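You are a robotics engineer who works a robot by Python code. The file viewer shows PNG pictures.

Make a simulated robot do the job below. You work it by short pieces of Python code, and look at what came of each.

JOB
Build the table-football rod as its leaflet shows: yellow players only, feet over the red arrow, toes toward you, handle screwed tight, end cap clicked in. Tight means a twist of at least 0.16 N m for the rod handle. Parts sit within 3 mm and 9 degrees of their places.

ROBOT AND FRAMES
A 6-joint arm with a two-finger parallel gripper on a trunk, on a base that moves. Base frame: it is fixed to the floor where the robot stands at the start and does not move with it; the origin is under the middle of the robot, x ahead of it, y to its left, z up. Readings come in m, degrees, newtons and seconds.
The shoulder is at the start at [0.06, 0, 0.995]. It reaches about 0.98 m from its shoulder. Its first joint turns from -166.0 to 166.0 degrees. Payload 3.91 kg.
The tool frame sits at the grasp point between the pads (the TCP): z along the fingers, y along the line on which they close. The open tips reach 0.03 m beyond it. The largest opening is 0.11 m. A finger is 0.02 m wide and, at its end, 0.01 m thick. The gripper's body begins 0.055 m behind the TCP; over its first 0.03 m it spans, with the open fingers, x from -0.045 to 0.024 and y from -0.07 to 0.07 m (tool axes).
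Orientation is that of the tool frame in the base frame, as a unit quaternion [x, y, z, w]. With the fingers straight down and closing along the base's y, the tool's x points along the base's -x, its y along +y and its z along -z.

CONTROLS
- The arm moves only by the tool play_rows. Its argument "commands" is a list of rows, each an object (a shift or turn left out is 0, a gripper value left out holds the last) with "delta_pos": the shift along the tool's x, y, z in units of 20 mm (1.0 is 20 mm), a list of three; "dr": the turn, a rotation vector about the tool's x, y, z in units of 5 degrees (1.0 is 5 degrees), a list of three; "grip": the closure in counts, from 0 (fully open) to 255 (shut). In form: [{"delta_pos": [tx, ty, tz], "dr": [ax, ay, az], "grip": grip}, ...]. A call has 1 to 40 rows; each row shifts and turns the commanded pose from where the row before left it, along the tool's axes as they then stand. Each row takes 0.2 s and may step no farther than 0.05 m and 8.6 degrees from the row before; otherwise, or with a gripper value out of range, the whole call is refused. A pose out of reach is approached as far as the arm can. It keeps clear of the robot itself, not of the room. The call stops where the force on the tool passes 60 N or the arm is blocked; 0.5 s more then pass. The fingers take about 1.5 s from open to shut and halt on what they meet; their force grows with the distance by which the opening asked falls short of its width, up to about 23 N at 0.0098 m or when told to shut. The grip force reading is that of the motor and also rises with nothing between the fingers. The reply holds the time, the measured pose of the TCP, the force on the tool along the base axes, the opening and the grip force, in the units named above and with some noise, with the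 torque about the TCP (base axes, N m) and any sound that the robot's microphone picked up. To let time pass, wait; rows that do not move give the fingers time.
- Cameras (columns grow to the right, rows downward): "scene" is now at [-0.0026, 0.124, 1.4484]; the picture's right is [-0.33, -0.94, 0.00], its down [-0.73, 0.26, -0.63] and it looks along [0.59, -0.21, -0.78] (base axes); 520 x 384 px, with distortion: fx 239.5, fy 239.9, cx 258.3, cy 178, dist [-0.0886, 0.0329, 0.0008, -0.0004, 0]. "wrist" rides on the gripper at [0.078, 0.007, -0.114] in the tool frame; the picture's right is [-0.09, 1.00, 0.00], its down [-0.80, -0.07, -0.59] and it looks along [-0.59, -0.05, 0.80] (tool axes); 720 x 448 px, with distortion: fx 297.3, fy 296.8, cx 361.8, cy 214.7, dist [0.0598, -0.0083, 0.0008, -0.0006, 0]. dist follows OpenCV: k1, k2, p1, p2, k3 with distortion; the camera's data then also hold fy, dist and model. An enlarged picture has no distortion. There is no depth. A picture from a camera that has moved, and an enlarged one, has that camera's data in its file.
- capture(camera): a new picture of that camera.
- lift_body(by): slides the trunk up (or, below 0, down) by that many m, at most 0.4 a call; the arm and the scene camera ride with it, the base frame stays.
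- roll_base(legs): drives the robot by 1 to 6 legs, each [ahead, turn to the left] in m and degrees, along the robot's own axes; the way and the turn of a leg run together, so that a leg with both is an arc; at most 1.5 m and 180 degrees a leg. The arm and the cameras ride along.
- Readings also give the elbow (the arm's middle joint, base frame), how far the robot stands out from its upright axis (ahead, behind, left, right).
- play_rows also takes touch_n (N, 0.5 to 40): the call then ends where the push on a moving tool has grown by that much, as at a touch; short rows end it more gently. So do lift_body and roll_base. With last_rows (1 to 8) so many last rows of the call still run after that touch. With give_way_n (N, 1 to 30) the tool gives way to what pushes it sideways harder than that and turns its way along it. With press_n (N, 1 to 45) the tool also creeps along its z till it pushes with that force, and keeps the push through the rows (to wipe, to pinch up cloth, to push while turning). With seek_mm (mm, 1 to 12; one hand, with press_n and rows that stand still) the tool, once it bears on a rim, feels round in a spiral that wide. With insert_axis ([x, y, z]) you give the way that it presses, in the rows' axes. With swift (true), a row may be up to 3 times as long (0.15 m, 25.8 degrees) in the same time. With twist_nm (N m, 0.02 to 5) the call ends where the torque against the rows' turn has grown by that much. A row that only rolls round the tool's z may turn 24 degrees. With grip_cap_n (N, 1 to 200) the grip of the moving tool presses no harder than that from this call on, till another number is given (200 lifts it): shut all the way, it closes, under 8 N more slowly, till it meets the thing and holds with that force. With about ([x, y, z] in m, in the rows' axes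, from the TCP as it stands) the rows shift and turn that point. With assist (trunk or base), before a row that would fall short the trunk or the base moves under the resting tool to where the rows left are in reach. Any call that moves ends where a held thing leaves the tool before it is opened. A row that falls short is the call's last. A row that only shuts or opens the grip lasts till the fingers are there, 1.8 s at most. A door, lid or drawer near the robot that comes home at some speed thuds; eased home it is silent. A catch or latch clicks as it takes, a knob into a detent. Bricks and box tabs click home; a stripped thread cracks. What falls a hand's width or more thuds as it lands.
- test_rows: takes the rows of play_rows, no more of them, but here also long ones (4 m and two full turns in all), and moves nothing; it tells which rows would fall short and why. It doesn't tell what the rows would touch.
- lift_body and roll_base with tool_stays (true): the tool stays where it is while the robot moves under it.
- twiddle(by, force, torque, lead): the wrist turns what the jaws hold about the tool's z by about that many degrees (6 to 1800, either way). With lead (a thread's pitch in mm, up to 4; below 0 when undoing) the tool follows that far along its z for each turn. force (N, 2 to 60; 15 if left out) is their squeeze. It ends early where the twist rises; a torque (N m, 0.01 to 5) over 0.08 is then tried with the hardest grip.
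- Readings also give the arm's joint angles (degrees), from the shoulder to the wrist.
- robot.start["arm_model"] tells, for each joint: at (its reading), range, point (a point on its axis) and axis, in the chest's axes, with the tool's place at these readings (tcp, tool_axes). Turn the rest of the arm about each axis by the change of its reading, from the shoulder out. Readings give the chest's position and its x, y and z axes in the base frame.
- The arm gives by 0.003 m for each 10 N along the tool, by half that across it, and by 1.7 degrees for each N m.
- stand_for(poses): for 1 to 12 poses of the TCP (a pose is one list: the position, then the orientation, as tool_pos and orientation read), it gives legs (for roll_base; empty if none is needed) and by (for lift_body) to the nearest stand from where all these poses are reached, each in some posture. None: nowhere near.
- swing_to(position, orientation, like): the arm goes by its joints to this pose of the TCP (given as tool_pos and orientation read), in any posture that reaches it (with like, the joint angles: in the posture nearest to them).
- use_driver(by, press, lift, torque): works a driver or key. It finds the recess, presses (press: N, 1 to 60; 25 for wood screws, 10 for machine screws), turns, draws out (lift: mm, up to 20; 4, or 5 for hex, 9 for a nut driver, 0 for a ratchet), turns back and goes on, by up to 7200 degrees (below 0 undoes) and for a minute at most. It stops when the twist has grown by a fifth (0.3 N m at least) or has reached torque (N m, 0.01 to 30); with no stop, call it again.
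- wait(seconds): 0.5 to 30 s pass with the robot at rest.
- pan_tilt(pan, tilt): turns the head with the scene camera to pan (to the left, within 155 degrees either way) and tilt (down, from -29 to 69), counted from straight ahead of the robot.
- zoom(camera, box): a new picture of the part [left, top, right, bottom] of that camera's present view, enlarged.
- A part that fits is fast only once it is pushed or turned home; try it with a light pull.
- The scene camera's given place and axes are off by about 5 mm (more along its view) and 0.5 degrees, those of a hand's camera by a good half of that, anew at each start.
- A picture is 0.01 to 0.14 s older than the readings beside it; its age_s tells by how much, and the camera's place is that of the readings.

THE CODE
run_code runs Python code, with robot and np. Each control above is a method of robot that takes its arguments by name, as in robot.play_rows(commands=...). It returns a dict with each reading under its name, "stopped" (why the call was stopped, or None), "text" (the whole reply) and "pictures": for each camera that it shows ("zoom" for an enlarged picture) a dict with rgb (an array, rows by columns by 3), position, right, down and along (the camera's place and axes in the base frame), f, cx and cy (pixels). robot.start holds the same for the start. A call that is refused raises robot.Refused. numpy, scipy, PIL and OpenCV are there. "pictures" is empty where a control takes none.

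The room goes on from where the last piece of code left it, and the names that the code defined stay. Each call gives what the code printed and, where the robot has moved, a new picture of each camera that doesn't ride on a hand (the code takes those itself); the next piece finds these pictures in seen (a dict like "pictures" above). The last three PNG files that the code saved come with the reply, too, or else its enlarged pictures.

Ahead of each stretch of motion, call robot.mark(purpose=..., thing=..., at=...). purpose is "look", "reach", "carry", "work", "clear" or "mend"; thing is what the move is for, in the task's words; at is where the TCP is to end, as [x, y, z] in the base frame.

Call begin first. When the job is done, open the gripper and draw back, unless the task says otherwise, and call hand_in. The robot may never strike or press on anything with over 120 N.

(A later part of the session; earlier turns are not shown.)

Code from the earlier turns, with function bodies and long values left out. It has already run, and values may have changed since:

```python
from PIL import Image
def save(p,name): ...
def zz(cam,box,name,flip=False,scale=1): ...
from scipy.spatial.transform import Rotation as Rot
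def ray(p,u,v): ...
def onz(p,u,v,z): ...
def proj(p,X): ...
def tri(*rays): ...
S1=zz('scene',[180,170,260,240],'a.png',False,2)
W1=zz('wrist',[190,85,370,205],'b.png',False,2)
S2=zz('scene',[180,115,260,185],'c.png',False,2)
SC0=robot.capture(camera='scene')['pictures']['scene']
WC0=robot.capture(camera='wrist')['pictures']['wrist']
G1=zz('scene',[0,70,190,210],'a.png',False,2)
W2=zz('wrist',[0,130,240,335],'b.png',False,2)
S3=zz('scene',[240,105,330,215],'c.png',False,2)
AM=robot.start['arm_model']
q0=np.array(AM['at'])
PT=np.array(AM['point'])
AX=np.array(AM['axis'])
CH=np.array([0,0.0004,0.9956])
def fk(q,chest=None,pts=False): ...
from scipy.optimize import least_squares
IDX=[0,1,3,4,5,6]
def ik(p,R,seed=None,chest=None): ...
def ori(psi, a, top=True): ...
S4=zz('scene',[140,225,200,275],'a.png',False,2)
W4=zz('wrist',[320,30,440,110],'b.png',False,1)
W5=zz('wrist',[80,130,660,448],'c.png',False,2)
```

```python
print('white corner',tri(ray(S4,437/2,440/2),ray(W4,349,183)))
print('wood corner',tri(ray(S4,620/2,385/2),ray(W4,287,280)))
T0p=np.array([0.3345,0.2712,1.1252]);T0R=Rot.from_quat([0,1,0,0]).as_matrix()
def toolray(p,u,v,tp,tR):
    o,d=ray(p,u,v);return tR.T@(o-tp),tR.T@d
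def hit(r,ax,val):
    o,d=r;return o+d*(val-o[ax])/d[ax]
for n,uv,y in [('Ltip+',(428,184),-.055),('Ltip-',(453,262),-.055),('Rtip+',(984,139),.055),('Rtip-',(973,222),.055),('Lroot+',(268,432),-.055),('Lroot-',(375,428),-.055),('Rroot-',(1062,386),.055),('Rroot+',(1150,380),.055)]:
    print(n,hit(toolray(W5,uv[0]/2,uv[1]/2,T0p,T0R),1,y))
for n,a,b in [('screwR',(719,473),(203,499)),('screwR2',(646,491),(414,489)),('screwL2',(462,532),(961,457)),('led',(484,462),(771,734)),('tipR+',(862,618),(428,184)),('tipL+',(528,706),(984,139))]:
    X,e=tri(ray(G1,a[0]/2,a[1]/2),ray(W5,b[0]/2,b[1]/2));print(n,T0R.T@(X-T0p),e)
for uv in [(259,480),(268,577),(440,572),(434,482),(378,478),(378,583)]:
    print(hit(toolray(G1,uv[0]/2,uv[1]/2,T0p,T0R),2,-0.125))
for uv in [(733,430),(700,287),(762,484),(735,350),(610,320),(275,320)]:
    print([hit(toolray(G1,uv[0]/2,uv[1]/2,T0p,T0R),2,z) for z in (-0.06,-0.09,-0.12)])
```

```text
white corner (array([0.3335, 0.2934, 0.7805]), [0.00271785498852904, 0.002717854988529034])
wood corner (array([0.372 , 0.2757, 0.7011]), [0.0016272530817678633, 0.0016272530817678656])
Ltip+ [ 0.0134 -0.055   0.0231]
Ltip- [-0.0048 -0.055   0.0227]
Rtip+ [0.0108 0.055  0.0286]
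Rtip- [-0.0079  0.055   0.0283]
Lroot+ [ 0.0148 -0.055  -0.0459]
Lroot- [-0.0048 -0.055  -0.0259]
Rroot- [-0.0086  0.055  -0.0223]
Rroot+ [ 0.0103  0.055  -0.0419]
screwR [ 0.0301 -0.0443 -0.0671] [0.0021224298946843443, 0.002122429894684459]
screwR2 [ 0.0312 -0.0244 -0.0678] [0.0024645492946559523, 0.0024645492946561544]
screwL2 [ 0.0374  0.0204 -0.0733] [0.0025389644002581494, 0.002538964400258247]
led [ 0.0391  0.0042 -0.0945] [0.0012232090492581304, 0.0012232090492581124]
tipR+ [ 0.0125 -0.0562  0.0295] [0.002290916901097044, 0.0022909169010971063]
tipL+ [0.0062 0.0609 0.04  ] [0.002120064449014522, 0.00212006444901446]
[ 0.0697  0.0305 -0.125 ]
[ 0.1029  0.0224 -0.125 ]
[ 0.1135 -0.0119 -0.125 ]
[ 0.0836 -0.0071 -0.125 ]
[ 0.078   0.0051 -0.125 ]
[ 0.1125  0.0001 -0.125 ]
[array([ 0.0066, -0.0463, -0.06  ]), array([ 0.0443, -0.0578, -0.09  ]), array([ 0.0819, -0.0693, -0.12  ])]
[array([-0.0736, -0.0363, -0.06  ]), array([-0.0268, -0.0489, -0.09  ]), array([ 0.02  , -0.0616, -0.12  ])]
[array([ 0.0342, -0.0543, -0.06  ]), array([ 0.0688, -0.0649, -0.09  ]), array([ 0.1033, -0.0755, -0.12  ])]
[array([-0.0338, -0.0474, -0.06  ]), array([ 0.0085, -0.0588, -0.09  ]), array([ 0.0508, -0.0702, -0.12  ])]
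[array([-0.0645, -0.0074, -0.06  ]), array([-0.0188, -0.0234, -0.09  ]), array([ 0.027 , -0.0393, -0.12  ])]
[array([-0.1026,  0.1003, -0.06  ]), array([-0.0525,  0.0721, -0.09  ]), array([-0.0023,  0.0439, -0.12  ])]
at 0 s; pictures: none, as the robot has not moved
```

```python
print(onz(G1,917/2,315/2,0.79))
TZ=0.715
def seg(a,b,step=0.005):
    a=np.array(a,float);b=np.array(b,float);n=max(2,int(np.linalg.norm(b-a)/step)+1);return a+np.linspace(0,1,n)[:,None]*(b-a)
def cyl(c,r,z0,z1):
    return np.array([[c[0]+r*np.cos(t),c[1]+r*np.sin(t),z] for t in np.arange(0,6.28,0.52) for z in np.linspace(z0,z1,max(2,int((z1-z0)/0.006)))])
def hd(psi): return np.array([np.cos(np.radians(psi)),np.sin(np.radians(psi)),0])
def player(c,feet,z0):
    f=hd(feet);s=hd(feet+90);c=np.array([c[0],c[1],z0])
    o=[c+f*u+s*w+[0,0,z] for u in np.linspace(-.016,.02,6) for w in(-.011,.011) for z in (0,.015,.03)]
    o+=[c+f*u+s*w+[0,0,z] for u in np.linspace(-.04,.068,16) for w in(-.009,.009) for z in (.006,.024)]
    return np.array(o)
def quad(o,a,b,step=0.012):
    return np.vstack([seg(p,p+np.array(b),step) for p in seg(o,np.array(o)+a,step)])
ROD=np.array([0.514,0.070])
OB={'rod':cyl(ROD,.008,.74,1.056),'stand':quad([.461,.024,.732],[.021,.148,0],[.098,-.013,0]),
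'white_table':np.vstack([quad([.33,.29,.795],[.6,0.0,0],[0,.3,0]),quad([.33,.29,.75],[.6,0,0],[0,0,.04])]),
'leaflet':np.vstack([quad([.449,-.086,.716],[.139,-.019,.272],[-.07,-.5,0]),quad([.64,-.14,.716],[-.08,.01,.22],[-.06,-.4,0])]),
'table':quad([.368,.278,TZ],[.54,-.07,0],[-.12,-.85,0],.02),'wall':quad([.93,.6,.7],[-.06,-1.2,0],[0,0,.8],.04),
'b1':cyl([.443,.206],.014,TZ,.733),'b2':cyl([.655,.18],.014,TZ,.733),'wh':cyl([.407,.147],.017,TZ,.727),
'gN':cyl([.4856,-.036],.012,TZ,.755),'gM':cyl([.543,-.054],.012,TZ,.755),'gF':cyl([.633,.103],.012,TZ,.755),
'p1':player([.401,.039],76,TZ),'p2':player([.400,-.131],78,TZ),'p3':player([.753,.106],135,TZ),'p4':player([.756,-.034],-40,TZ),'red':player([.635,.029],-105,TZ),
'handle':cyl([.358,-.254],.018,TZ,.81)}
def boxd(X,lo,hi):
    d=np.maximum(np.array(lo)-X,X-np.array(hi));return np.linalg.norm(np.maximum(d,0),axis=1)+np.minimum(d.max(1),0)
def capd(X,a,b,r):
    ab=b-a;t=np.clip((X-a)@ab/(ab@ab),0,1);return np.linalg.norm(X-a-t[:,None]*ab,axis=1)-r
def clear(q,gap,chest=None,skip=(),skipf=()):
    p,R,J=fk(q,chest,True);res=[]
    for n,X in OB.items():
        if n in skip: continue
        L=(X-p)@R;La=L.copy();La[:,1]=np.abs(La[:,1])
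        rr=np.hypot(L[:,0],L[:,1])
        parts={'body':boxd(L,[-.045,-.065,-.105],[.03,.065,-.055]),'cam':boxd(L,[.03,-.016,-.145],[.11,.03,-.103]),
          'flange':boxd(np.c_[rr,L[:,2]],[-1,-.16],[.047,-.10]),'wrist':capd(X,J[5],J[5]+R[:,2]*.02,.062),'fore':capd(X,J[4],J[5],.06),'fore2':capd(X,J[3],J[4],.07),'upper':capd(X,J[1],J[3],.075)}
        if n not in skipf: parts['finger']=np.minimum(boxd(La,[-.01,gap/2,0],[.01,gap/2+.011,.03]),boxd(La,[-.01,gap/2,-.055],[.01,gap/2+.016,0]))
        k=min(parts,key=lambda k:parts[k].min());res.append((round(float(parts[k].min()),3),n,k))
    return sorted(res)
for dz in (0,0.1,0.19):
  ch=CH+[0,0,dz];print('dz',dz)
  for n,p,psi,a in [('b1',[.443,.206,.732],5,45),('b1',[.443,.206,.732],15,45),('b2',[.655,.18,.732],-20,45),('rod',[.514,.07,1.08],-98,45),('rod',[.514,.07,.755],-98,45),('rod',[.514,.07,.755],-40,45),('p1',[.401,.039,.735],-104,45),('p2',[.4,-.131,.735],-102,45),('p3',[.753,.106,.735],-45,45),('p4',[.756,-.034,.735],-40,25),('gN',[.485,-.036,.74],-30,45),('gM',[.543,-.054,.745],-22,45),('gF',[.633,.103,.74],-85,45),('b2',[.654,.18,.735],-90,0)]:
        R=ori(psi,a);q,c=ik(np.array(p)-R[:,2]*0.02,R,[-20,40,0,90,-70,60,-40],ch);print(n,psi,np.round(q),round(c,5),clear(q,.045,ch,skipf=(n,'table'))[:3])
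```

```text
[0.9218 0.226  0.79  ]
dz 0
b1 5 [ -41.   43.    0.  144. -148.   50.    5.] 0.0 [(0.016, 'wh', 'finger'), (0.022, 'stand', 'finger'), (0.023, 'white_table', 'body')]
b1 15 [ -36.   43.    0.  146. -162.   53.    4.] 0.0 [(0.017, 'stand', 'finger'), (0.018, 'wh', 'finger'), (0.031, 'white_table', 'body')]
b2 -20 [ -28.   50.    0.  108. -109.   34.  -29.] 0.0 [(0.008, 'white_table', 'body'), (0.021, 'stand', 'body'), (0.031, 'gF', 'finger')]
rod -98 [-26.  20.   0.  94. -36.  94. -50.] 0.0 [(0.086, 'rod', 'body'), (0.186, 'leaflet', 'finger'), (0.312, 'table', 'upper')]
rod -98 [-26.  49.   0. 104. -42.  63. -25.] 0.0 [(0.001, 'rod', 'cam'), (0.009, 'stand', 'finger'), (0.052, 'gF', 'body')]
rod -40 [ -27.   40.    0.  132. -105.   43.  -10.] 0.0 [(0.001, 'rod', 'cam'), (0.009, 'stand', 'finger'), (0.036, 'p1', 'body')]
p1 -104 [-27.  46.   0. 122. -42.  53. -11.] 0.0 [(0.023, 'stand', 'finger'), (0.024, 'p1', 'body'), (0.029, 'rod', 'body')]
p2 -102 [ -4.  44.   0. 131. -70.  47.  -7.] 0.0 [(0.007, 'leaflet', 'body'), (0.011, 'gN', 'body'), (0.023, 'rod', 'wrist')]
p3 -45 [-21.  60.   0.  83. -73.  42. -55.] 0.0 [(0.01, 'gF', 'body'), (0.024, 'p3', 'body'), (0.026, 'rod', 'fore2')]
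p4 -40 [  -2.   55.    0.   83.  -38.   28. -106.] 0.0 [(0.003, 'rod', 'fore'), (0.048, 'p3', 'body'), (0.054, 'p4', 'body')]
gN -30 [  -9.   41.    0.  145. -145.   50.    5.] 0.0 [(0.019, 'p1', 'body'), (0.02, 'stand', 'finger'), (0.022, 'leaflet', 'finger')]
gM -22 [  -1.   41.    0.  138. -157.   44.   -1.] 0.0 [(0.008, 'leaflet', 'body'), (0.017, 'gN', 'body'), (0.031, 'rod', 'body')]
gF -85 [-25.  59.   0.  84. -47.  66. -39.] 0.0 [(0.024, 'stand', 'finger'), (0.026, 'red', 'finger'), (0.028, 'b2', 'body')]
b2 -90 [-17.  53.   0.  84.  -0.  43. -73.] 0.0 [(0.019, 'rod', 'fore'), (0.025, 'p3', 'finger'), (0.042, 'stand', 'finger')]
dz 0.1
b1 5 [ -41.   61.    0.  136. -152.   60.   11.] 0.0 [(0.016, 'wh', 'finger'), (0.022, 'stand', 'finger'), (0.023, 'white_table', 'body')]
b1 15 [ -36.   62.    0.  138. -164.   64.    8.] 0.0 [(0.017, 'stand', 'finger'), (0.018, 'wh', 'finger'), (0.031, 'white_table', 'body')]
b2 -20 [ -28.   64.    0.  102. -119.   37.  -18.] 0.0 [(0.008, 'white_table', 'body'), (0.021, 'stand', 'body'), (0.031, 'gF', 'finger')]
rod -98 [-26.  27.   0. 101. -36.  83. -42.] 0.0 [(0.086, 'rod', 'body'), (0.186, 'leaflet', 'finger'), (0.313, 'wall', 'wrist')]
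rod -98 [-26.  62.   0.  99. -44.  57. -19.] 0.0 [(0.001, 'rod', 'cam'), (0.009, 'stand', 'finger'), (0.052, 'gF', 'body')]
rod -40 [ -27.   56.    0.  126. -115.   46.    4.] 0.0 [(0.001, 'rod', 'cam'), (0.009, 'stand', 'finger'), (0.036, 'p1', 'body')]
p1 -104 [-27.  60.   0. 116. -47.  47.  -3.] 0.0 [(0.023, 'stand', 'finger'), (0.024, 'p1', 'body'), (0.029, 'rod', 'body')]
p2 -102 [ -4.  60.   0. 125. -79.  44.   6.] 0.0 [(0.007, 'leaflet', 'body'), (0.011, 'gN', 'body'), (0.014, 'rod', 'fore')]
p3 -45 [-21.  71.   0.  76. -79.  41. -48.] 0.0 [(0.01, 'gF', 'body'), (0.024, 'p3', 'body'), (0.033, 'b2', 'body')]
p4 -40 [ -2.  66.   0.  79. -48.  23. -95.] 0.0 [(0.019, 'rod', 'fore'), (0.048, 'p3', 'body'), (0.054, 'p4', 'body')]
gN -30 [  -9.   60.    0.  137. -149.   59.   13.] 0.0 [(0.019, 'p1', 'body'), (0.02, 'stand', 'finger'), (0.022, 'leaflet', 'finger')]
gM -22 [  -1.   58.    0.  131. -160.   54.    5.] 0.0 [(0.008, 'leaflet', 'body'), (0.017, 'gN', 'body'), (0.031, 'rod', 'body')]
gF -85 [-25.  71.   0.  78. -49.  62. -34.] 0.0 [(0.024, 'stand', 'finger'), (0.026, 'red', 'finger'), (0.028, 'b2', 'body')]
b2 -90 [-17.  64.   0.  81.   0.  35. -73.] 0.0 [(0.025, 'p3', 'finger'), (0.035, 'rod', 'fore'), (0.042, 'stand', 'finger')]
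dz 0.19
b1 5 [ -41.   76.    0.  126. -153.   64.   14.] 0.0 [(0.016, 'wh', 'finger'), (0.022, 'stand', 'finger'), (0.023, 'white_table', 'body')]
b1 15 [ -36.   76.    0.  128. -164.   68.    9.] 0.0 [(0.017, 'stand', 'finger'), (0.018, 'wh', 'finger'), (0.031, 'white_table', 'body')]
b2 -20 [ -28.   76.    0.   93. -123.   38.  -13.] 0.0 [(0.008, 'white_table', 'body'), (0.021, 'stand', 'body'), (0.031, 'gF', 'finger')]
rod -98 [-26.  34.   0. 105. -38.  74. -35.] 0.0 [(0.086, 'rod', 'body'), (0.186, 'leaflet', 'finger'), (0.313, 'wall', 'wrist')]
rod -98 [-26.  74.   0.  91. -46.  55. -16.] 0.0 [(0.001, 'rod', 'cam'), (0.009, 'stand', 'finger'), (0.052, 'gF', 'body')]
rod -40 [ -27.   70.    0.  118. -120.   49.   10.] 0.0 [(0.001, 'rod', 'cam'), (0.009, 'stand', 'finger'), (0.036, 'p1', 'body')]
p1 -104 [-27.  73.   0. 108. -50.  44.   1.] 0.0 [(0.023, 'stand', 'finger'), (0.024, 'p1', 'body'), (0.029, 'rod', 'body')]
p2 -102 [ -4.  73.   0. 116. -83.  43.  13.] 0.0 [(0.002, 'rod', 'fore'), (0.007, 'leaflet', 'body'), (0.011, 'gN', 'body')]
p3 -45 [-21.  83.   0.  67. -81.  41. -45.] 0.0 [(0.01, 'gF', 'body'), (0.024, 'p3', 'body'), (0.033, 'b2', 'body')]
p4 -40 [ -2.  78.   0.  71. -54.  21. -88.] 0.0 [(0.029, 'rod', 'fore'), (0.048, 'p3', 'body'), (0.054, 'p4', 'body')]
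gN -30 [  -9.   75.    0.  128. -151.   64.   15.] 0.0 [(0.019, 'p1', 'body'), (0.02, 'stand', 'finger'), (0.022, 'leaflet', 'finger')]
gM -22 [  -1.   72.    0.  122. -161.   59.    7.] 0.0 [(0.008, 'leaflet', 'body'), (0.017, 'gN', 'body'), (0.031, 'rod', 'body')]
gF -85 [-25.  82.   0.  68. -50.  60. -32.] 0.0 [(0.024, 'stand', 'finger'), (0.026, 'red', 'finger'), (0.028, 'b2', 'body')]
b2 -90 [-17.  75.   0.  74.  -0.  31. -73.] 0.0 [(0.025, 'p3', 'finger'), (0.042, 'stand', 'finger'), (0.045, 'rod', 'fore')]
at 0 s; pictures: none, as the robot has not moved
```

```python
from scipy.interpolate import PchipInterpolator, BSpline
ST={}
def upd(r):
    ST['p']=np.array(r['tool_pos'],float);ST['R']=Rot.from_quat(r['orientation']).as_matrix();ST['r']=r
    for k in r:
        if 'joint' in k: ST['q']=np.array(r[k],float)
        if 'chest' in k and 'pos' in k: ST['ch']=np.array(r[k],float)
    ST['gap']=r['finger_gap'];return r
print(robot.start.keys());upd(robot.start)
GP=0.02
def gp(): return ST['p']+ST['R'][:,2]*GP
def pose(w):
    R=ori(w[3],w[4]);return np.array(w[:3])-R[:,2]*GP,R
def blend(W,rad=0.04,n=24):
    # polyline in (x,y,z,psi,a) with rounded corners
    W=[np.array(w,float) for w in W];out=[W[0]];rads=rad if hasattr(rad,'__len__') else [rad]*len(W)
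    for i in range(1,len(W)-1):
        a,b,c=W[i-1:i+2]
        ta=min(.5,rads[i-1]/max(1e-6,np.linalg.norm((b-a)[:3])));tc=min(.5,rads[i-1]/max(1e-6,np.linalg.norm((c-b)[:3])))
        s=b+(a-b)*ta;e=b+(c-b)*tc;l=out[-1]
        out+=[l+(s-l)*t for t in np.linspace(0,1,n)[1:]]
        out+=[(1-t)**2*s+2*t*(1-t)*b+t*t*e for t in np.linspace(0,1,n)[1:]]
    l=out[-1];out+=[l+(W[-1]-l)*t for t in np.linspace(0,1,n)[1:]]
    return np.array(out)
def sample(D,v=0.035,w=7.5,ease=(2,3)):
    Ps=[pose(d) for d in D]
    c=np.r_[0,np.cumsum([max(np.linalg.norm(b[0]-a[0])/v,np.degrees(Rot.from_matrix(a[1].T@b[1]).magnitude())/w)+1e-9 for a,b in zip(Ps,Ps[1:])])]
    n=1
    while True:
        sp=np.array([min(1,(i+1)/(ease[0]+1),(n-i)/(ease[1]+1)) for i in range(n)])
        if sp.sum()>=c[-1]:break
        n+=1
    s=np.cumsum(sp)/sp.sum()*c[-1]
    return np.array([np.interp(s,c,D[:,k]) for k in range(5)]).T
def gcount(gap): return float(np.clip(255*(1-gap/0.11),0,255))
def mkrows(Ws,grip=None,start=None):
    p,R=(ST['p'],ST['R']) if start is None else start;rows=[]
    for i,w in enumerate(Ws):
        p2,R2=pose(w) if len(w)==5 else w
        row={'delta_pos':(R.T@(p2-p)/0.02).tolist(),'dr':(np.degrees(Rot.from_matrix(R.T@R2).as_rotvec())/5).tolist()}
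        if grip is not None: row['grip']=int(round(grip[i] if hasattr(grip,'__len__') else grip))
        rows.append(row);p,R=p2,R2
    return rows
def check(Ws,gap=0.05,every=2,**kw):
    q=ST['q']
    for i,w in enumerate(Ws):
        p,R=pose(w);q,c=ik(p,R,q,ST['ch'])
        if i%every==0 or i==len(Ws)-1: print(i,np.round(w,3),np.round(q),'' if c<1e-6 else 'IKFAIL',clear(q,gap,ST['ch'],**kw)[:2])
def curw():
    R=ST['R'];y=R[:,1];psi=np.degrees(np.arctan2(y[0],-y[1]));h=hd(psi)
    return np.r_[gp(),psi,np.degrees(np.arctan2(R[:,2]@h,-R[2,2]))]
def brief(r):
    print('t',r['time_s'],'w',curw(),'ytilt',round(np.degrees(ST['R'][2,1]),2),'F',r['contact_force'],'M',r['moment'],'gap',r['finger_gap'],r['finger_force'],'stop',r['stopped'],'q',ST['q'],'ch',ST['ch'][2])
    known=('time_s','tool_pos','orientation','contact_force','moment','finger_','joint angles','elbow','trunk travel','robot x','stands out','chest','head pan')
    for l in r['text'].splitlines():
        if not l.startswith(known): print('  >',l)
def play(Ws,grip=None,**kw):
    rows=mkrows(Ws,grip)
    r=upd(robot.play_rows(commands=rows,**kw));brief(r);return r
w0=np.r_[gp(),-180,0]
PATH=sample(blend([w0,[.41,.20,1.07,-105,48],[.44,.205,.83,8,48],[.443,.206,.775,8,48]],[.05,.03]))
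check(PATH,.06)
print(robot.test_rows(commands=mkrows(PATH))['text'])
```

```text
dict_keys(['stopped', 'text', 'time_s', 'tool_pos', 'orientation', 'contact_force', 'moment', 'finger_gap', 'finger_force', 'joint angles', 'elbow', 'trunk travel left (down, up)', 'robot x, y, heading', 'stands out', 'chest position', 'chest axes', 'head pan, tilt', 'pictures', 'arm_model'])
0 [   0.337    0.269    1.104 -177.942    1.317] [-44.  -2.   0. 108.   1.  75.  41.]  [(0.217, 'rod', 'body'), (0.299, 'white_table', 'finger')]
2 [   0.347    0.259    1.099 -167.651    7.903] [-40.   2.   0. 105.   4.  80.  27.]  [(0.197, 'rod', 'body'), (0.293, 'white_table', 'finger')]
4 [   0.359    0.248    1.094 -155.303   15.806] [-38.   7.   0. 101.   3.  87.  12.]  [(0.182, 'rod', 'body'), (0.286, 'white_table', 'finger')]
6 [   0.372    0.236    1.088 -142.954   23.709] [-37.  12.   0.  97.   0.  95.   0.]  [(0.171, 'rod', 'finger'), (0.28, 'white_table', 'finger')]
8 [   0.384    0.225    1.081 -130.493   31.431] [-38.  16.   0.  94.  -6. 100. -11.]  [(0.153, 'rod', 'finger'), (0.275, 'white_table', 'finger')]
10 [   0.395    0.215    1.072 -117.541   38.294] [-40.  19.   0.  94. -14. 102. -21.]  [(0.137, 'rod', 'finger'), (0.268, 'white_table', 'finger')]
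12 [   0.405    0.206    1.057 -103.989   43.866] [-43.  21.   0.  96. -23. 101. -29.]  [(0.126, 'rod', 'finger'), (0.259, 'white_table', 'finger')]
14 [  0.413   0.202   1.036 -89.777  47.38 ] [-46.  21.   0. 102. -31.  95. -36.]  [(0.124, 'rod', 'finger'), (0.244, 'white_table', 'finger')]
16 [  0.418   0.201   1.007 -75.146  48.   ] [-49.  19.   0. 109. -38.  84. -40.]  [(0.131, 'rod', 'finger'), (0.213, 'white_table', 'finger')]
18 [  0.422   0.202   0.975 -60.485  48.   ] [-51.  18.   0. 118. -46.  73. -43.]  [(0.139, 'rod', 'finger'), (0.18, 'white_table', 'finger')]
20 [  0.426   0.203   0.944 -45.824  48.   ] [-52.  17.   0. 126. -56.  62. -43.]  [(0.135, 'rod', 'finger'), (0.148, 'white_table', 'finger')]
22 [  0.43    0.203   0.913 -31.163  48.   ] [-52.  17.   0. 134. -71.  51. -39.]  [(0.116, 'white_table', 'finger'), (0.123, 'rod', 'finger')]
24 [  0.433   0.204   0.882 -16.502  48.   ] [-50.  18.   0. 141. -93.  43. -29.]  [(0.087, 'white_table', 'finger'), (0.112, 'rod', 'finger')]
26 [ 0.437  0.205  0.85  -1.841 48.   ] [ -45.   21.    0.  146. -123.   40.  -14.]  [(0.061, 'white_table', 'finger'), (0.104, 'b1', 'finger')]
28 [ 0.442  0.206  0.801  8.    48.   ] [ -40.   31.    0.  148. -147.   47.   -1.]  [(0.039, 'white_table', 'body'), (0.056, 'b1', 'finger')]
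30 [ 0.443  0.206  0.775  8.    48.   ] [ -40.   36.    0.  147. -149.   51.    2.]  [(0.031, 'white_table', 'body'), (0.032, 'b1', 'finger')]
would fall short: row 28, 29 (row 28: joint 3 at its end (1 is at the shoulder); short by 0.022 m and 6.0 degrees; the last pose is in reach with the trunk moved by 0.05 m; with assist the robot looks for a place from which the rows are in reach)
at 0 s; pictures: scene
```

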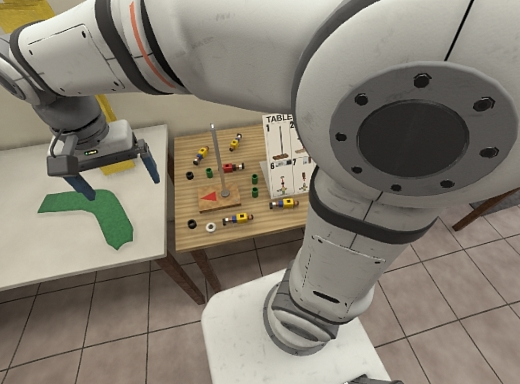

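```python
VIEWS=[{'p':T0p,'R':T0R,'W':WC0}]
robot.mark(purpose='reach',thing='black bumper',at=[0.428,0.204,0.746])
brief(upd(robot.lift_body(by=0.1)))
w0=np.r_[gp(),-180,0]
PATH=sample(blend([w0,[.43,.19,1.07,-75,48]]),ease=(2,1))
r=play(PATH,grip=np.linspace(0,gcount(0.055),len(PATH)))
def wcap(name=None,scale=2):
    r=robot.capture(camera='wrist');p=r['pictures']['wrist'];p['tp']=ST['p'].copy();p['tR']=ST['R'].copy()
    if name: Image.fromarray(p['rgb']).resize((720*scale,448*scale),Image.LANCZOS).save(name)
    return p
WA=wcap('a.png')
print({k:v for k,v in WA.items() if k!='rgb'})
```

```text
t 1.8 w [  0.3339   0.2703   1.2062 180.       0.    ] ytilt 0.0 F [0.8, 0.2, 0.6] M [0.01, 0.01, -0.01] gap 0.1099 0.0 stop None q [-44.6  -2.7   0.  108.8   0.   73.9  44.6] ch 1.0955
t 5.7 w [  0.4295   0.1914   1.0681 -75.0527  47.9274] ytilt -0.21 F [1.0, -0.4, 0.4] M [0.0, -0.02, 0.01] gap 0.0552 0.0 stop None q [ 210. -130.] ch 1.0955
  > joints allow a turn about the tool's z of: [210.0, -130.0]
{'position': array([0.4095, 0.2337, 1.2165]), 'right': array([-0.977 , -0.202 , -0.0685]), 'down': array([-0.1852,  0.9625, -0.1981]), 'along': array([ 0.1059, -0.1808, -0.9778]), 'f': 297.3, 'cx': 361.8, 'cy': 214.7, 'fy': 296.8, 'dist': array([ 0.0598, -0.0083,  0.0008, -0.0006,  0.    ]), 'model': 'radial', 'age_s': 0.036, 'tp': array([0.4256, 0.2057, 1.0815]), 'tR': array([[ 0.1702, -0.9662,  0.1938],
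       [-0.6481, -0.2579, -0.7166],
       [ 0.7423, -0.0036, -0.6701]])}
at 6 s; pictures: scene, a.png
```

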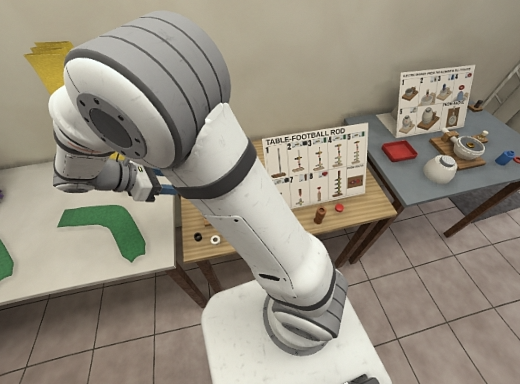

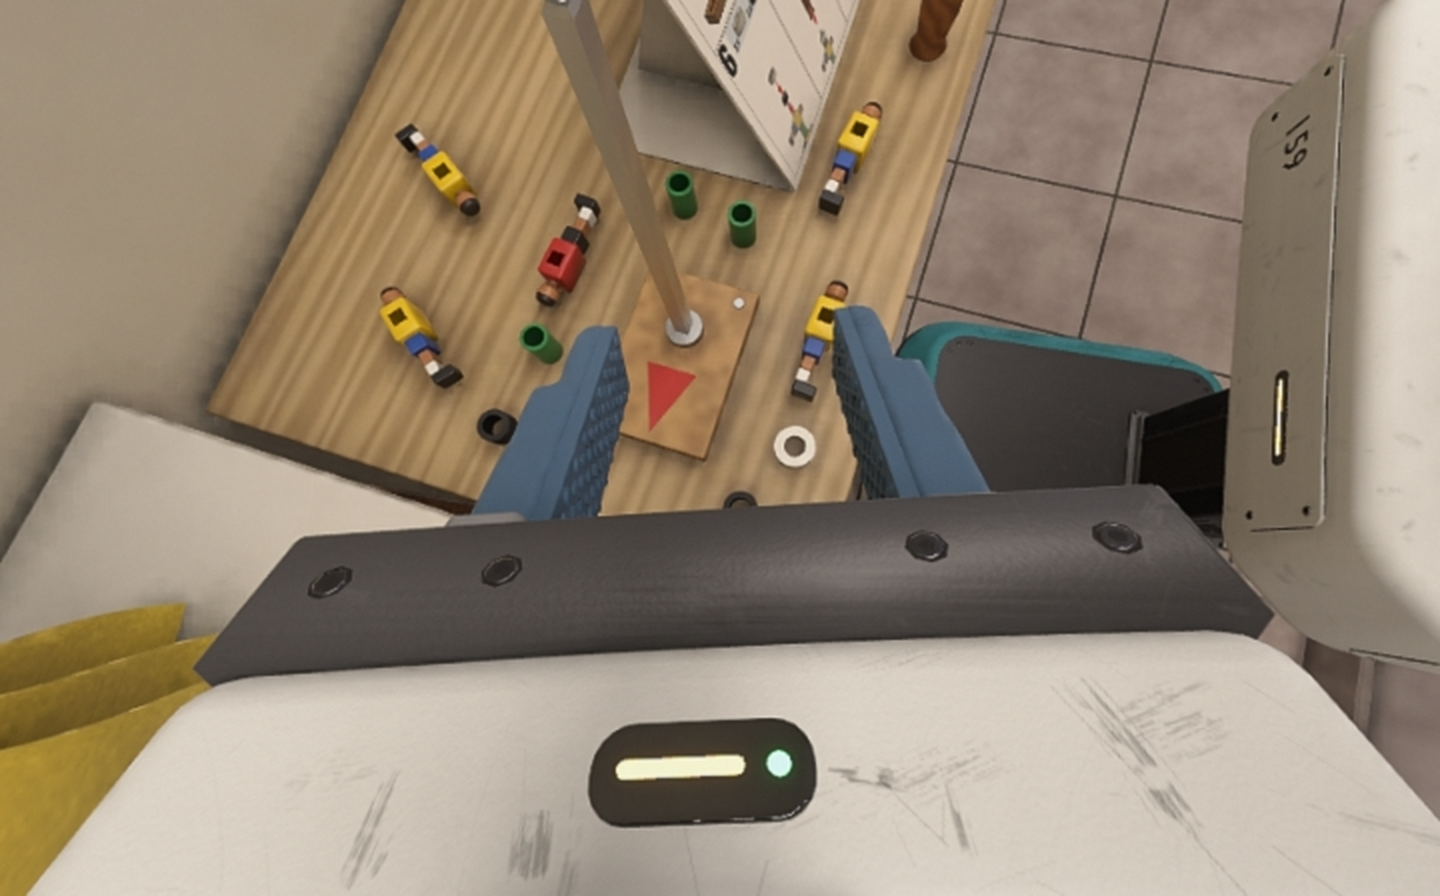

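```python
def upd(r):
    ST['p']=np.array(r['tool_pos'],float);ST['R']=Rot.from_quat(r['orientation']).as_matrix();ST['r']=r
    ST['q']=np.array(r['joint angles'],float);ST['ch']=np.array(r['chest position'],float)
    ST['gap']=r['finger_gap'];return r
upd(r);print(ST['q'])
SA1=zz('scene',[260,125,320,185],'a.png',False,3)
SA2=zz('scene',[305,120,372,172],'b.png',False,3)
SA3=zz('scene',[300,165,372,226],'c.png',False,3)
```

```text
[-47.3  22.5   0.  111.7 -39.8  79.4 -37.9]
at 6 s; pictures: a.png, b.png, c.png
```

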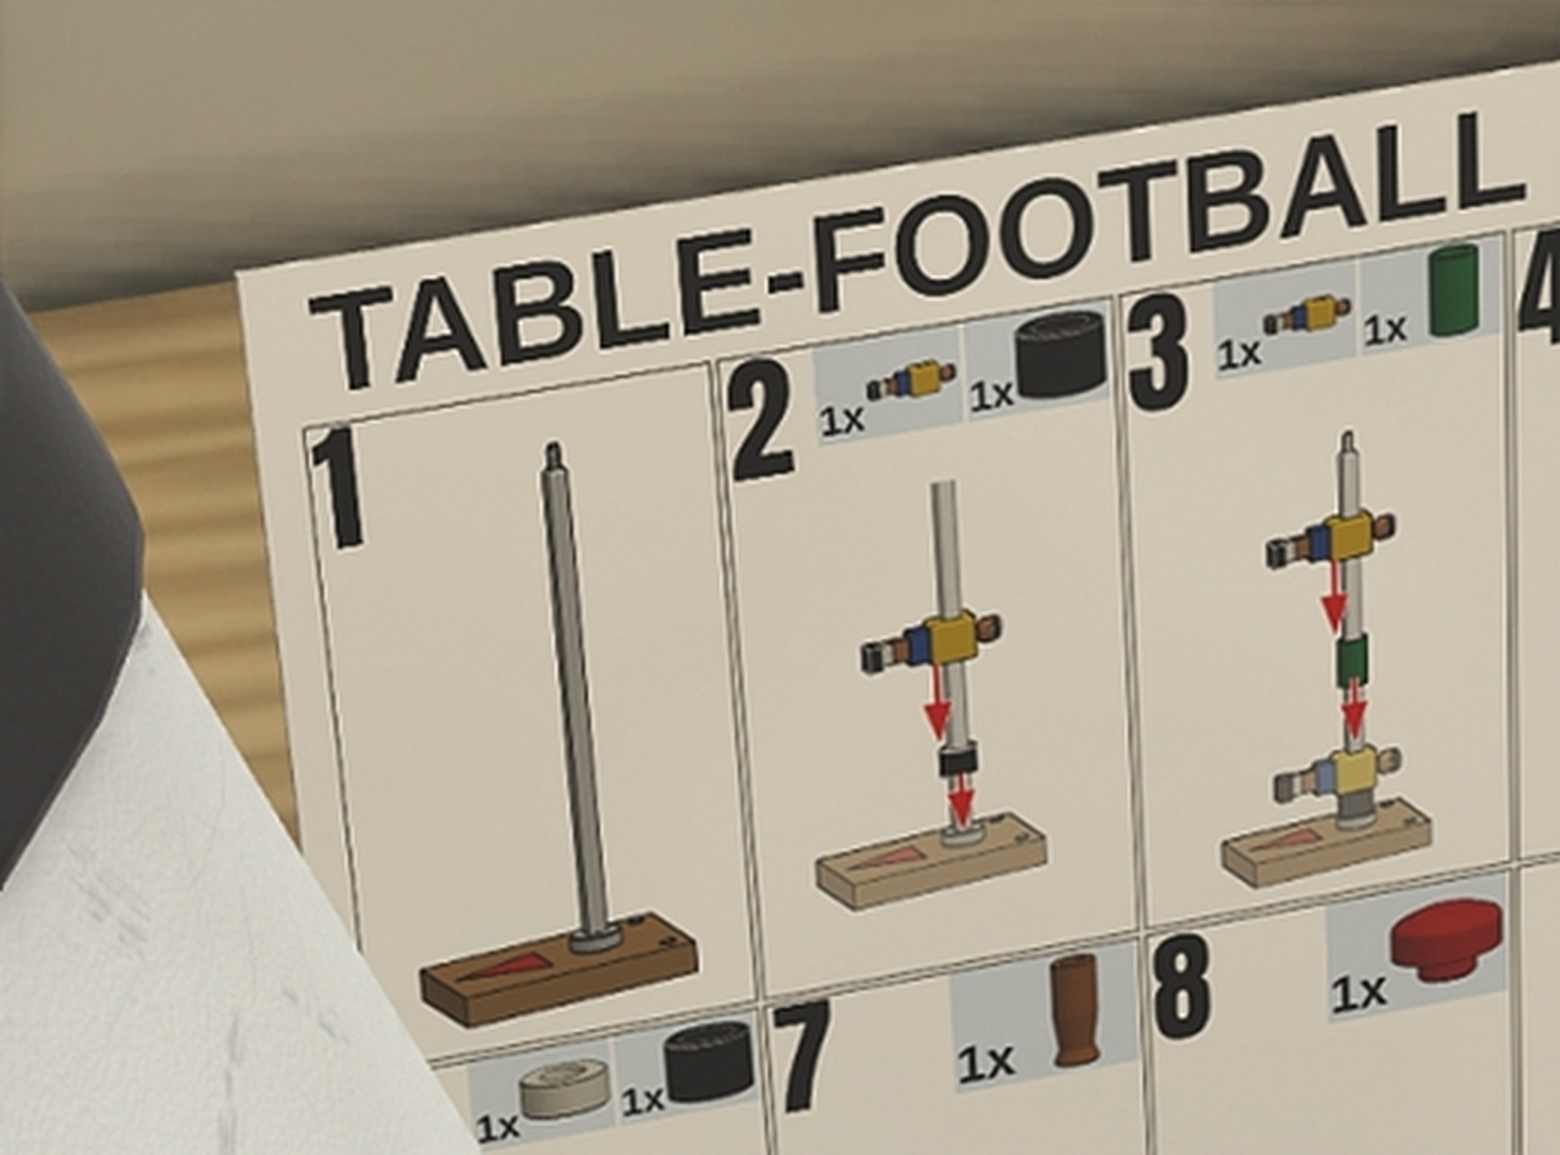

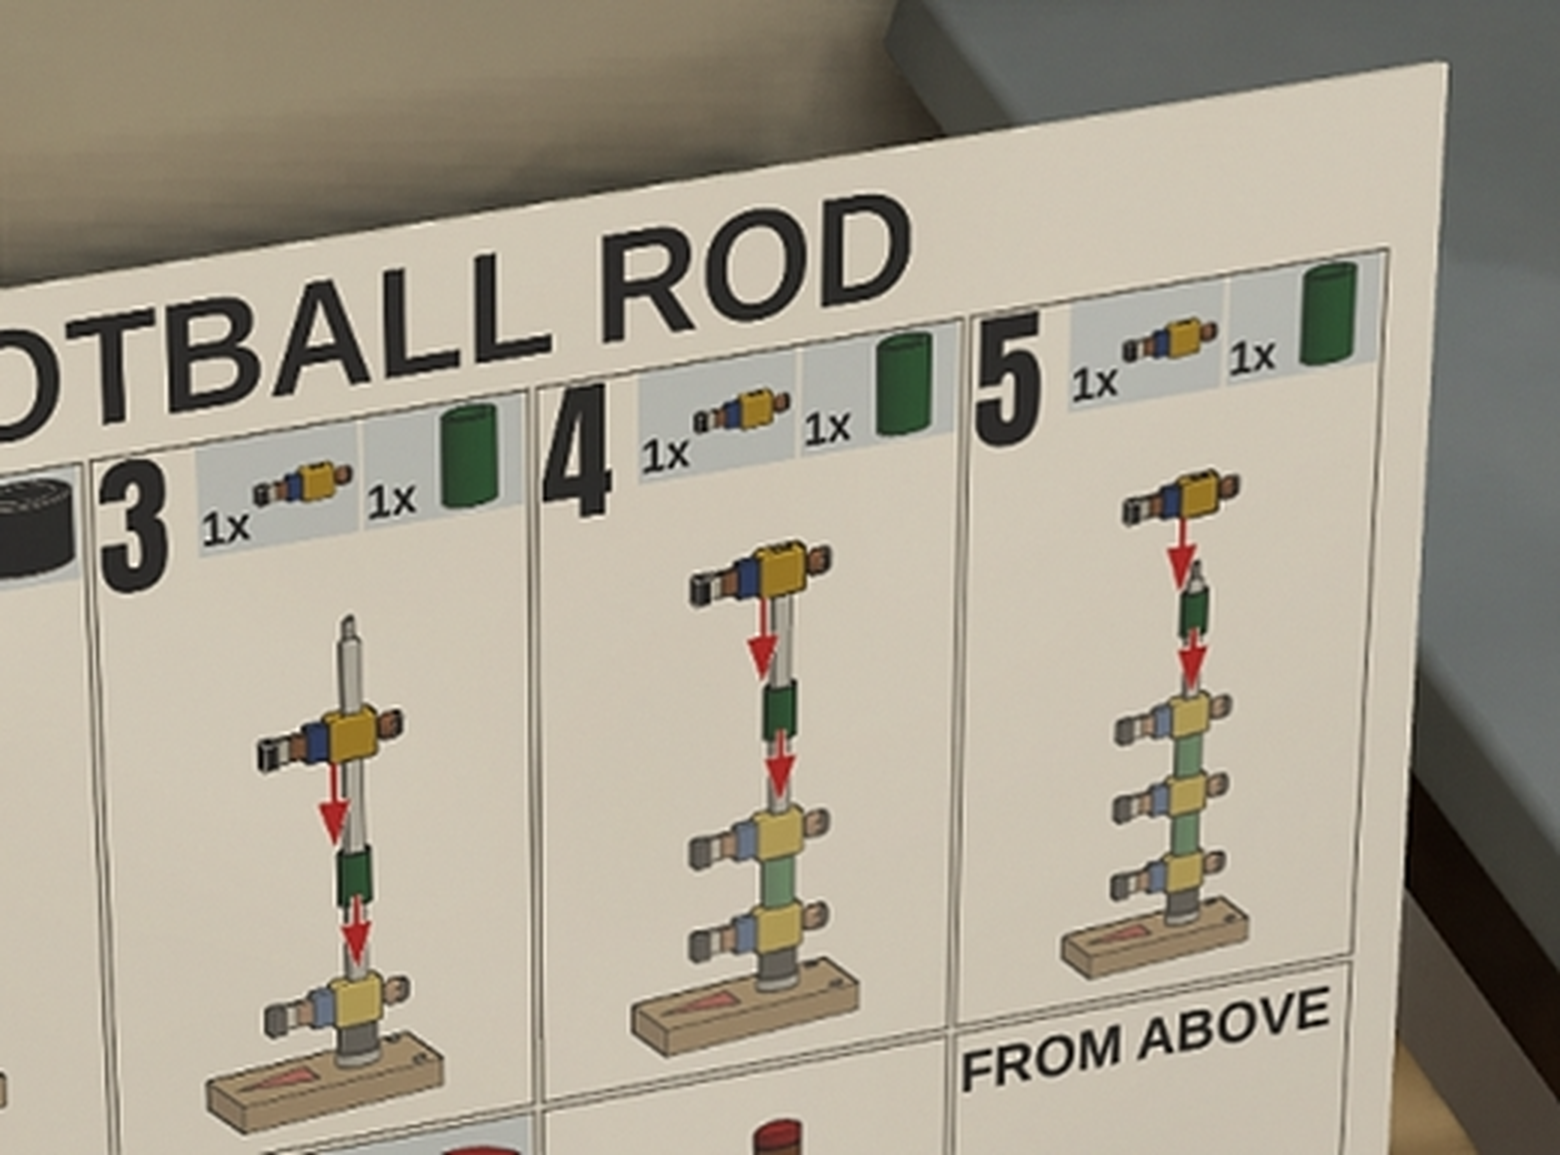

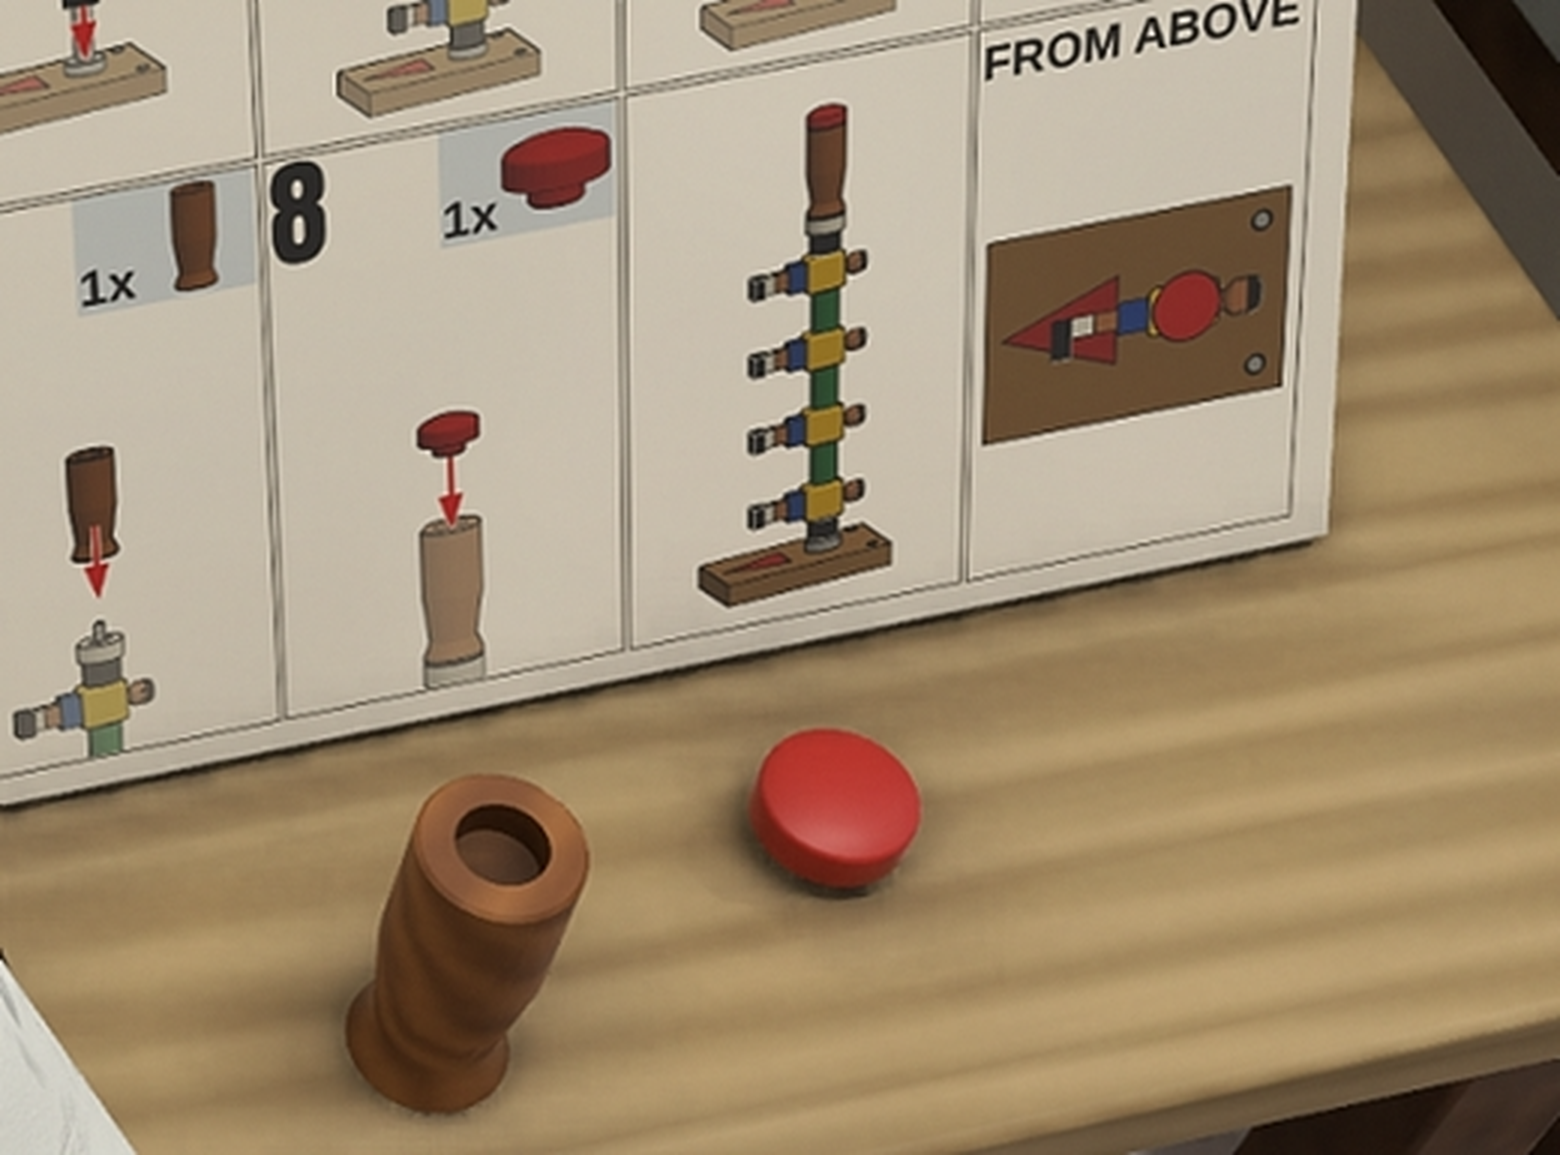

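```python
def wz(box,name=None,scale=2):
    p=robot.zoom(camera='wrist',box=[int(b) for b in box])['pictures']['zoom'];p['tp']=ST['p'].copy();p['tR']=ST['R'].copy()
    if name: Image.fromarray(p['rgb']).resize((720*scale,450*scale),Image.LANCZOS).save(name)
    return p
for p in (W1,W2,W4,W5,WC0): p['tp']=T0p;p['tR']=T0R
A1=wz([270,130,450,242],'a.png');A2=wz([180,55,400,200],'b.png');A3=wz([265,0,485,135],'c.png')
A4=wz([180,120,300,220]);A5=wz([180,50,300,125]);A6=wz([240,0,360,75])
for p in (W1,WC0,WA,A1,A2):
    print(p['tR'].T@(p['position']-p['tp']),p['tR'].T@p['right'],p['tR'].T@p['along'],p['f'],p['cx'],p['cy'])
```

```text
[ 0.0797  0.0048 -0.1142] [-0.0876  0.9961  0.0008] [-0.5922 -0.0528  0.8041] 1124.2 663.0 486.1
[ 0.0797  0.0048 -0.1142] [-0.0876  0.9961  0.0008] [-0.5922 -0.0528  0.8041] 297.3 361.8 214.7
[ 0.0793  0.0078 -0.1136] [-0.0863  0.9963  0.0013] [-0.5906 -0.0521  0.8053] 297.3 361.8 214.7
[ 0.0793  0.0078 -0.1136] [-0.0863  0.9963  0.0013] [-0.5906 -0.0521  0.8053] 1195.9 366.7 339.8
[ 0.0793  0.0078 -0.1136] [-0.0863  0.9963  0.0013] [-0.5906 -0.0521  0.8053] 935.1 579.7 495.4
at 6 s; pictures: a.png, b.png, c.png
```

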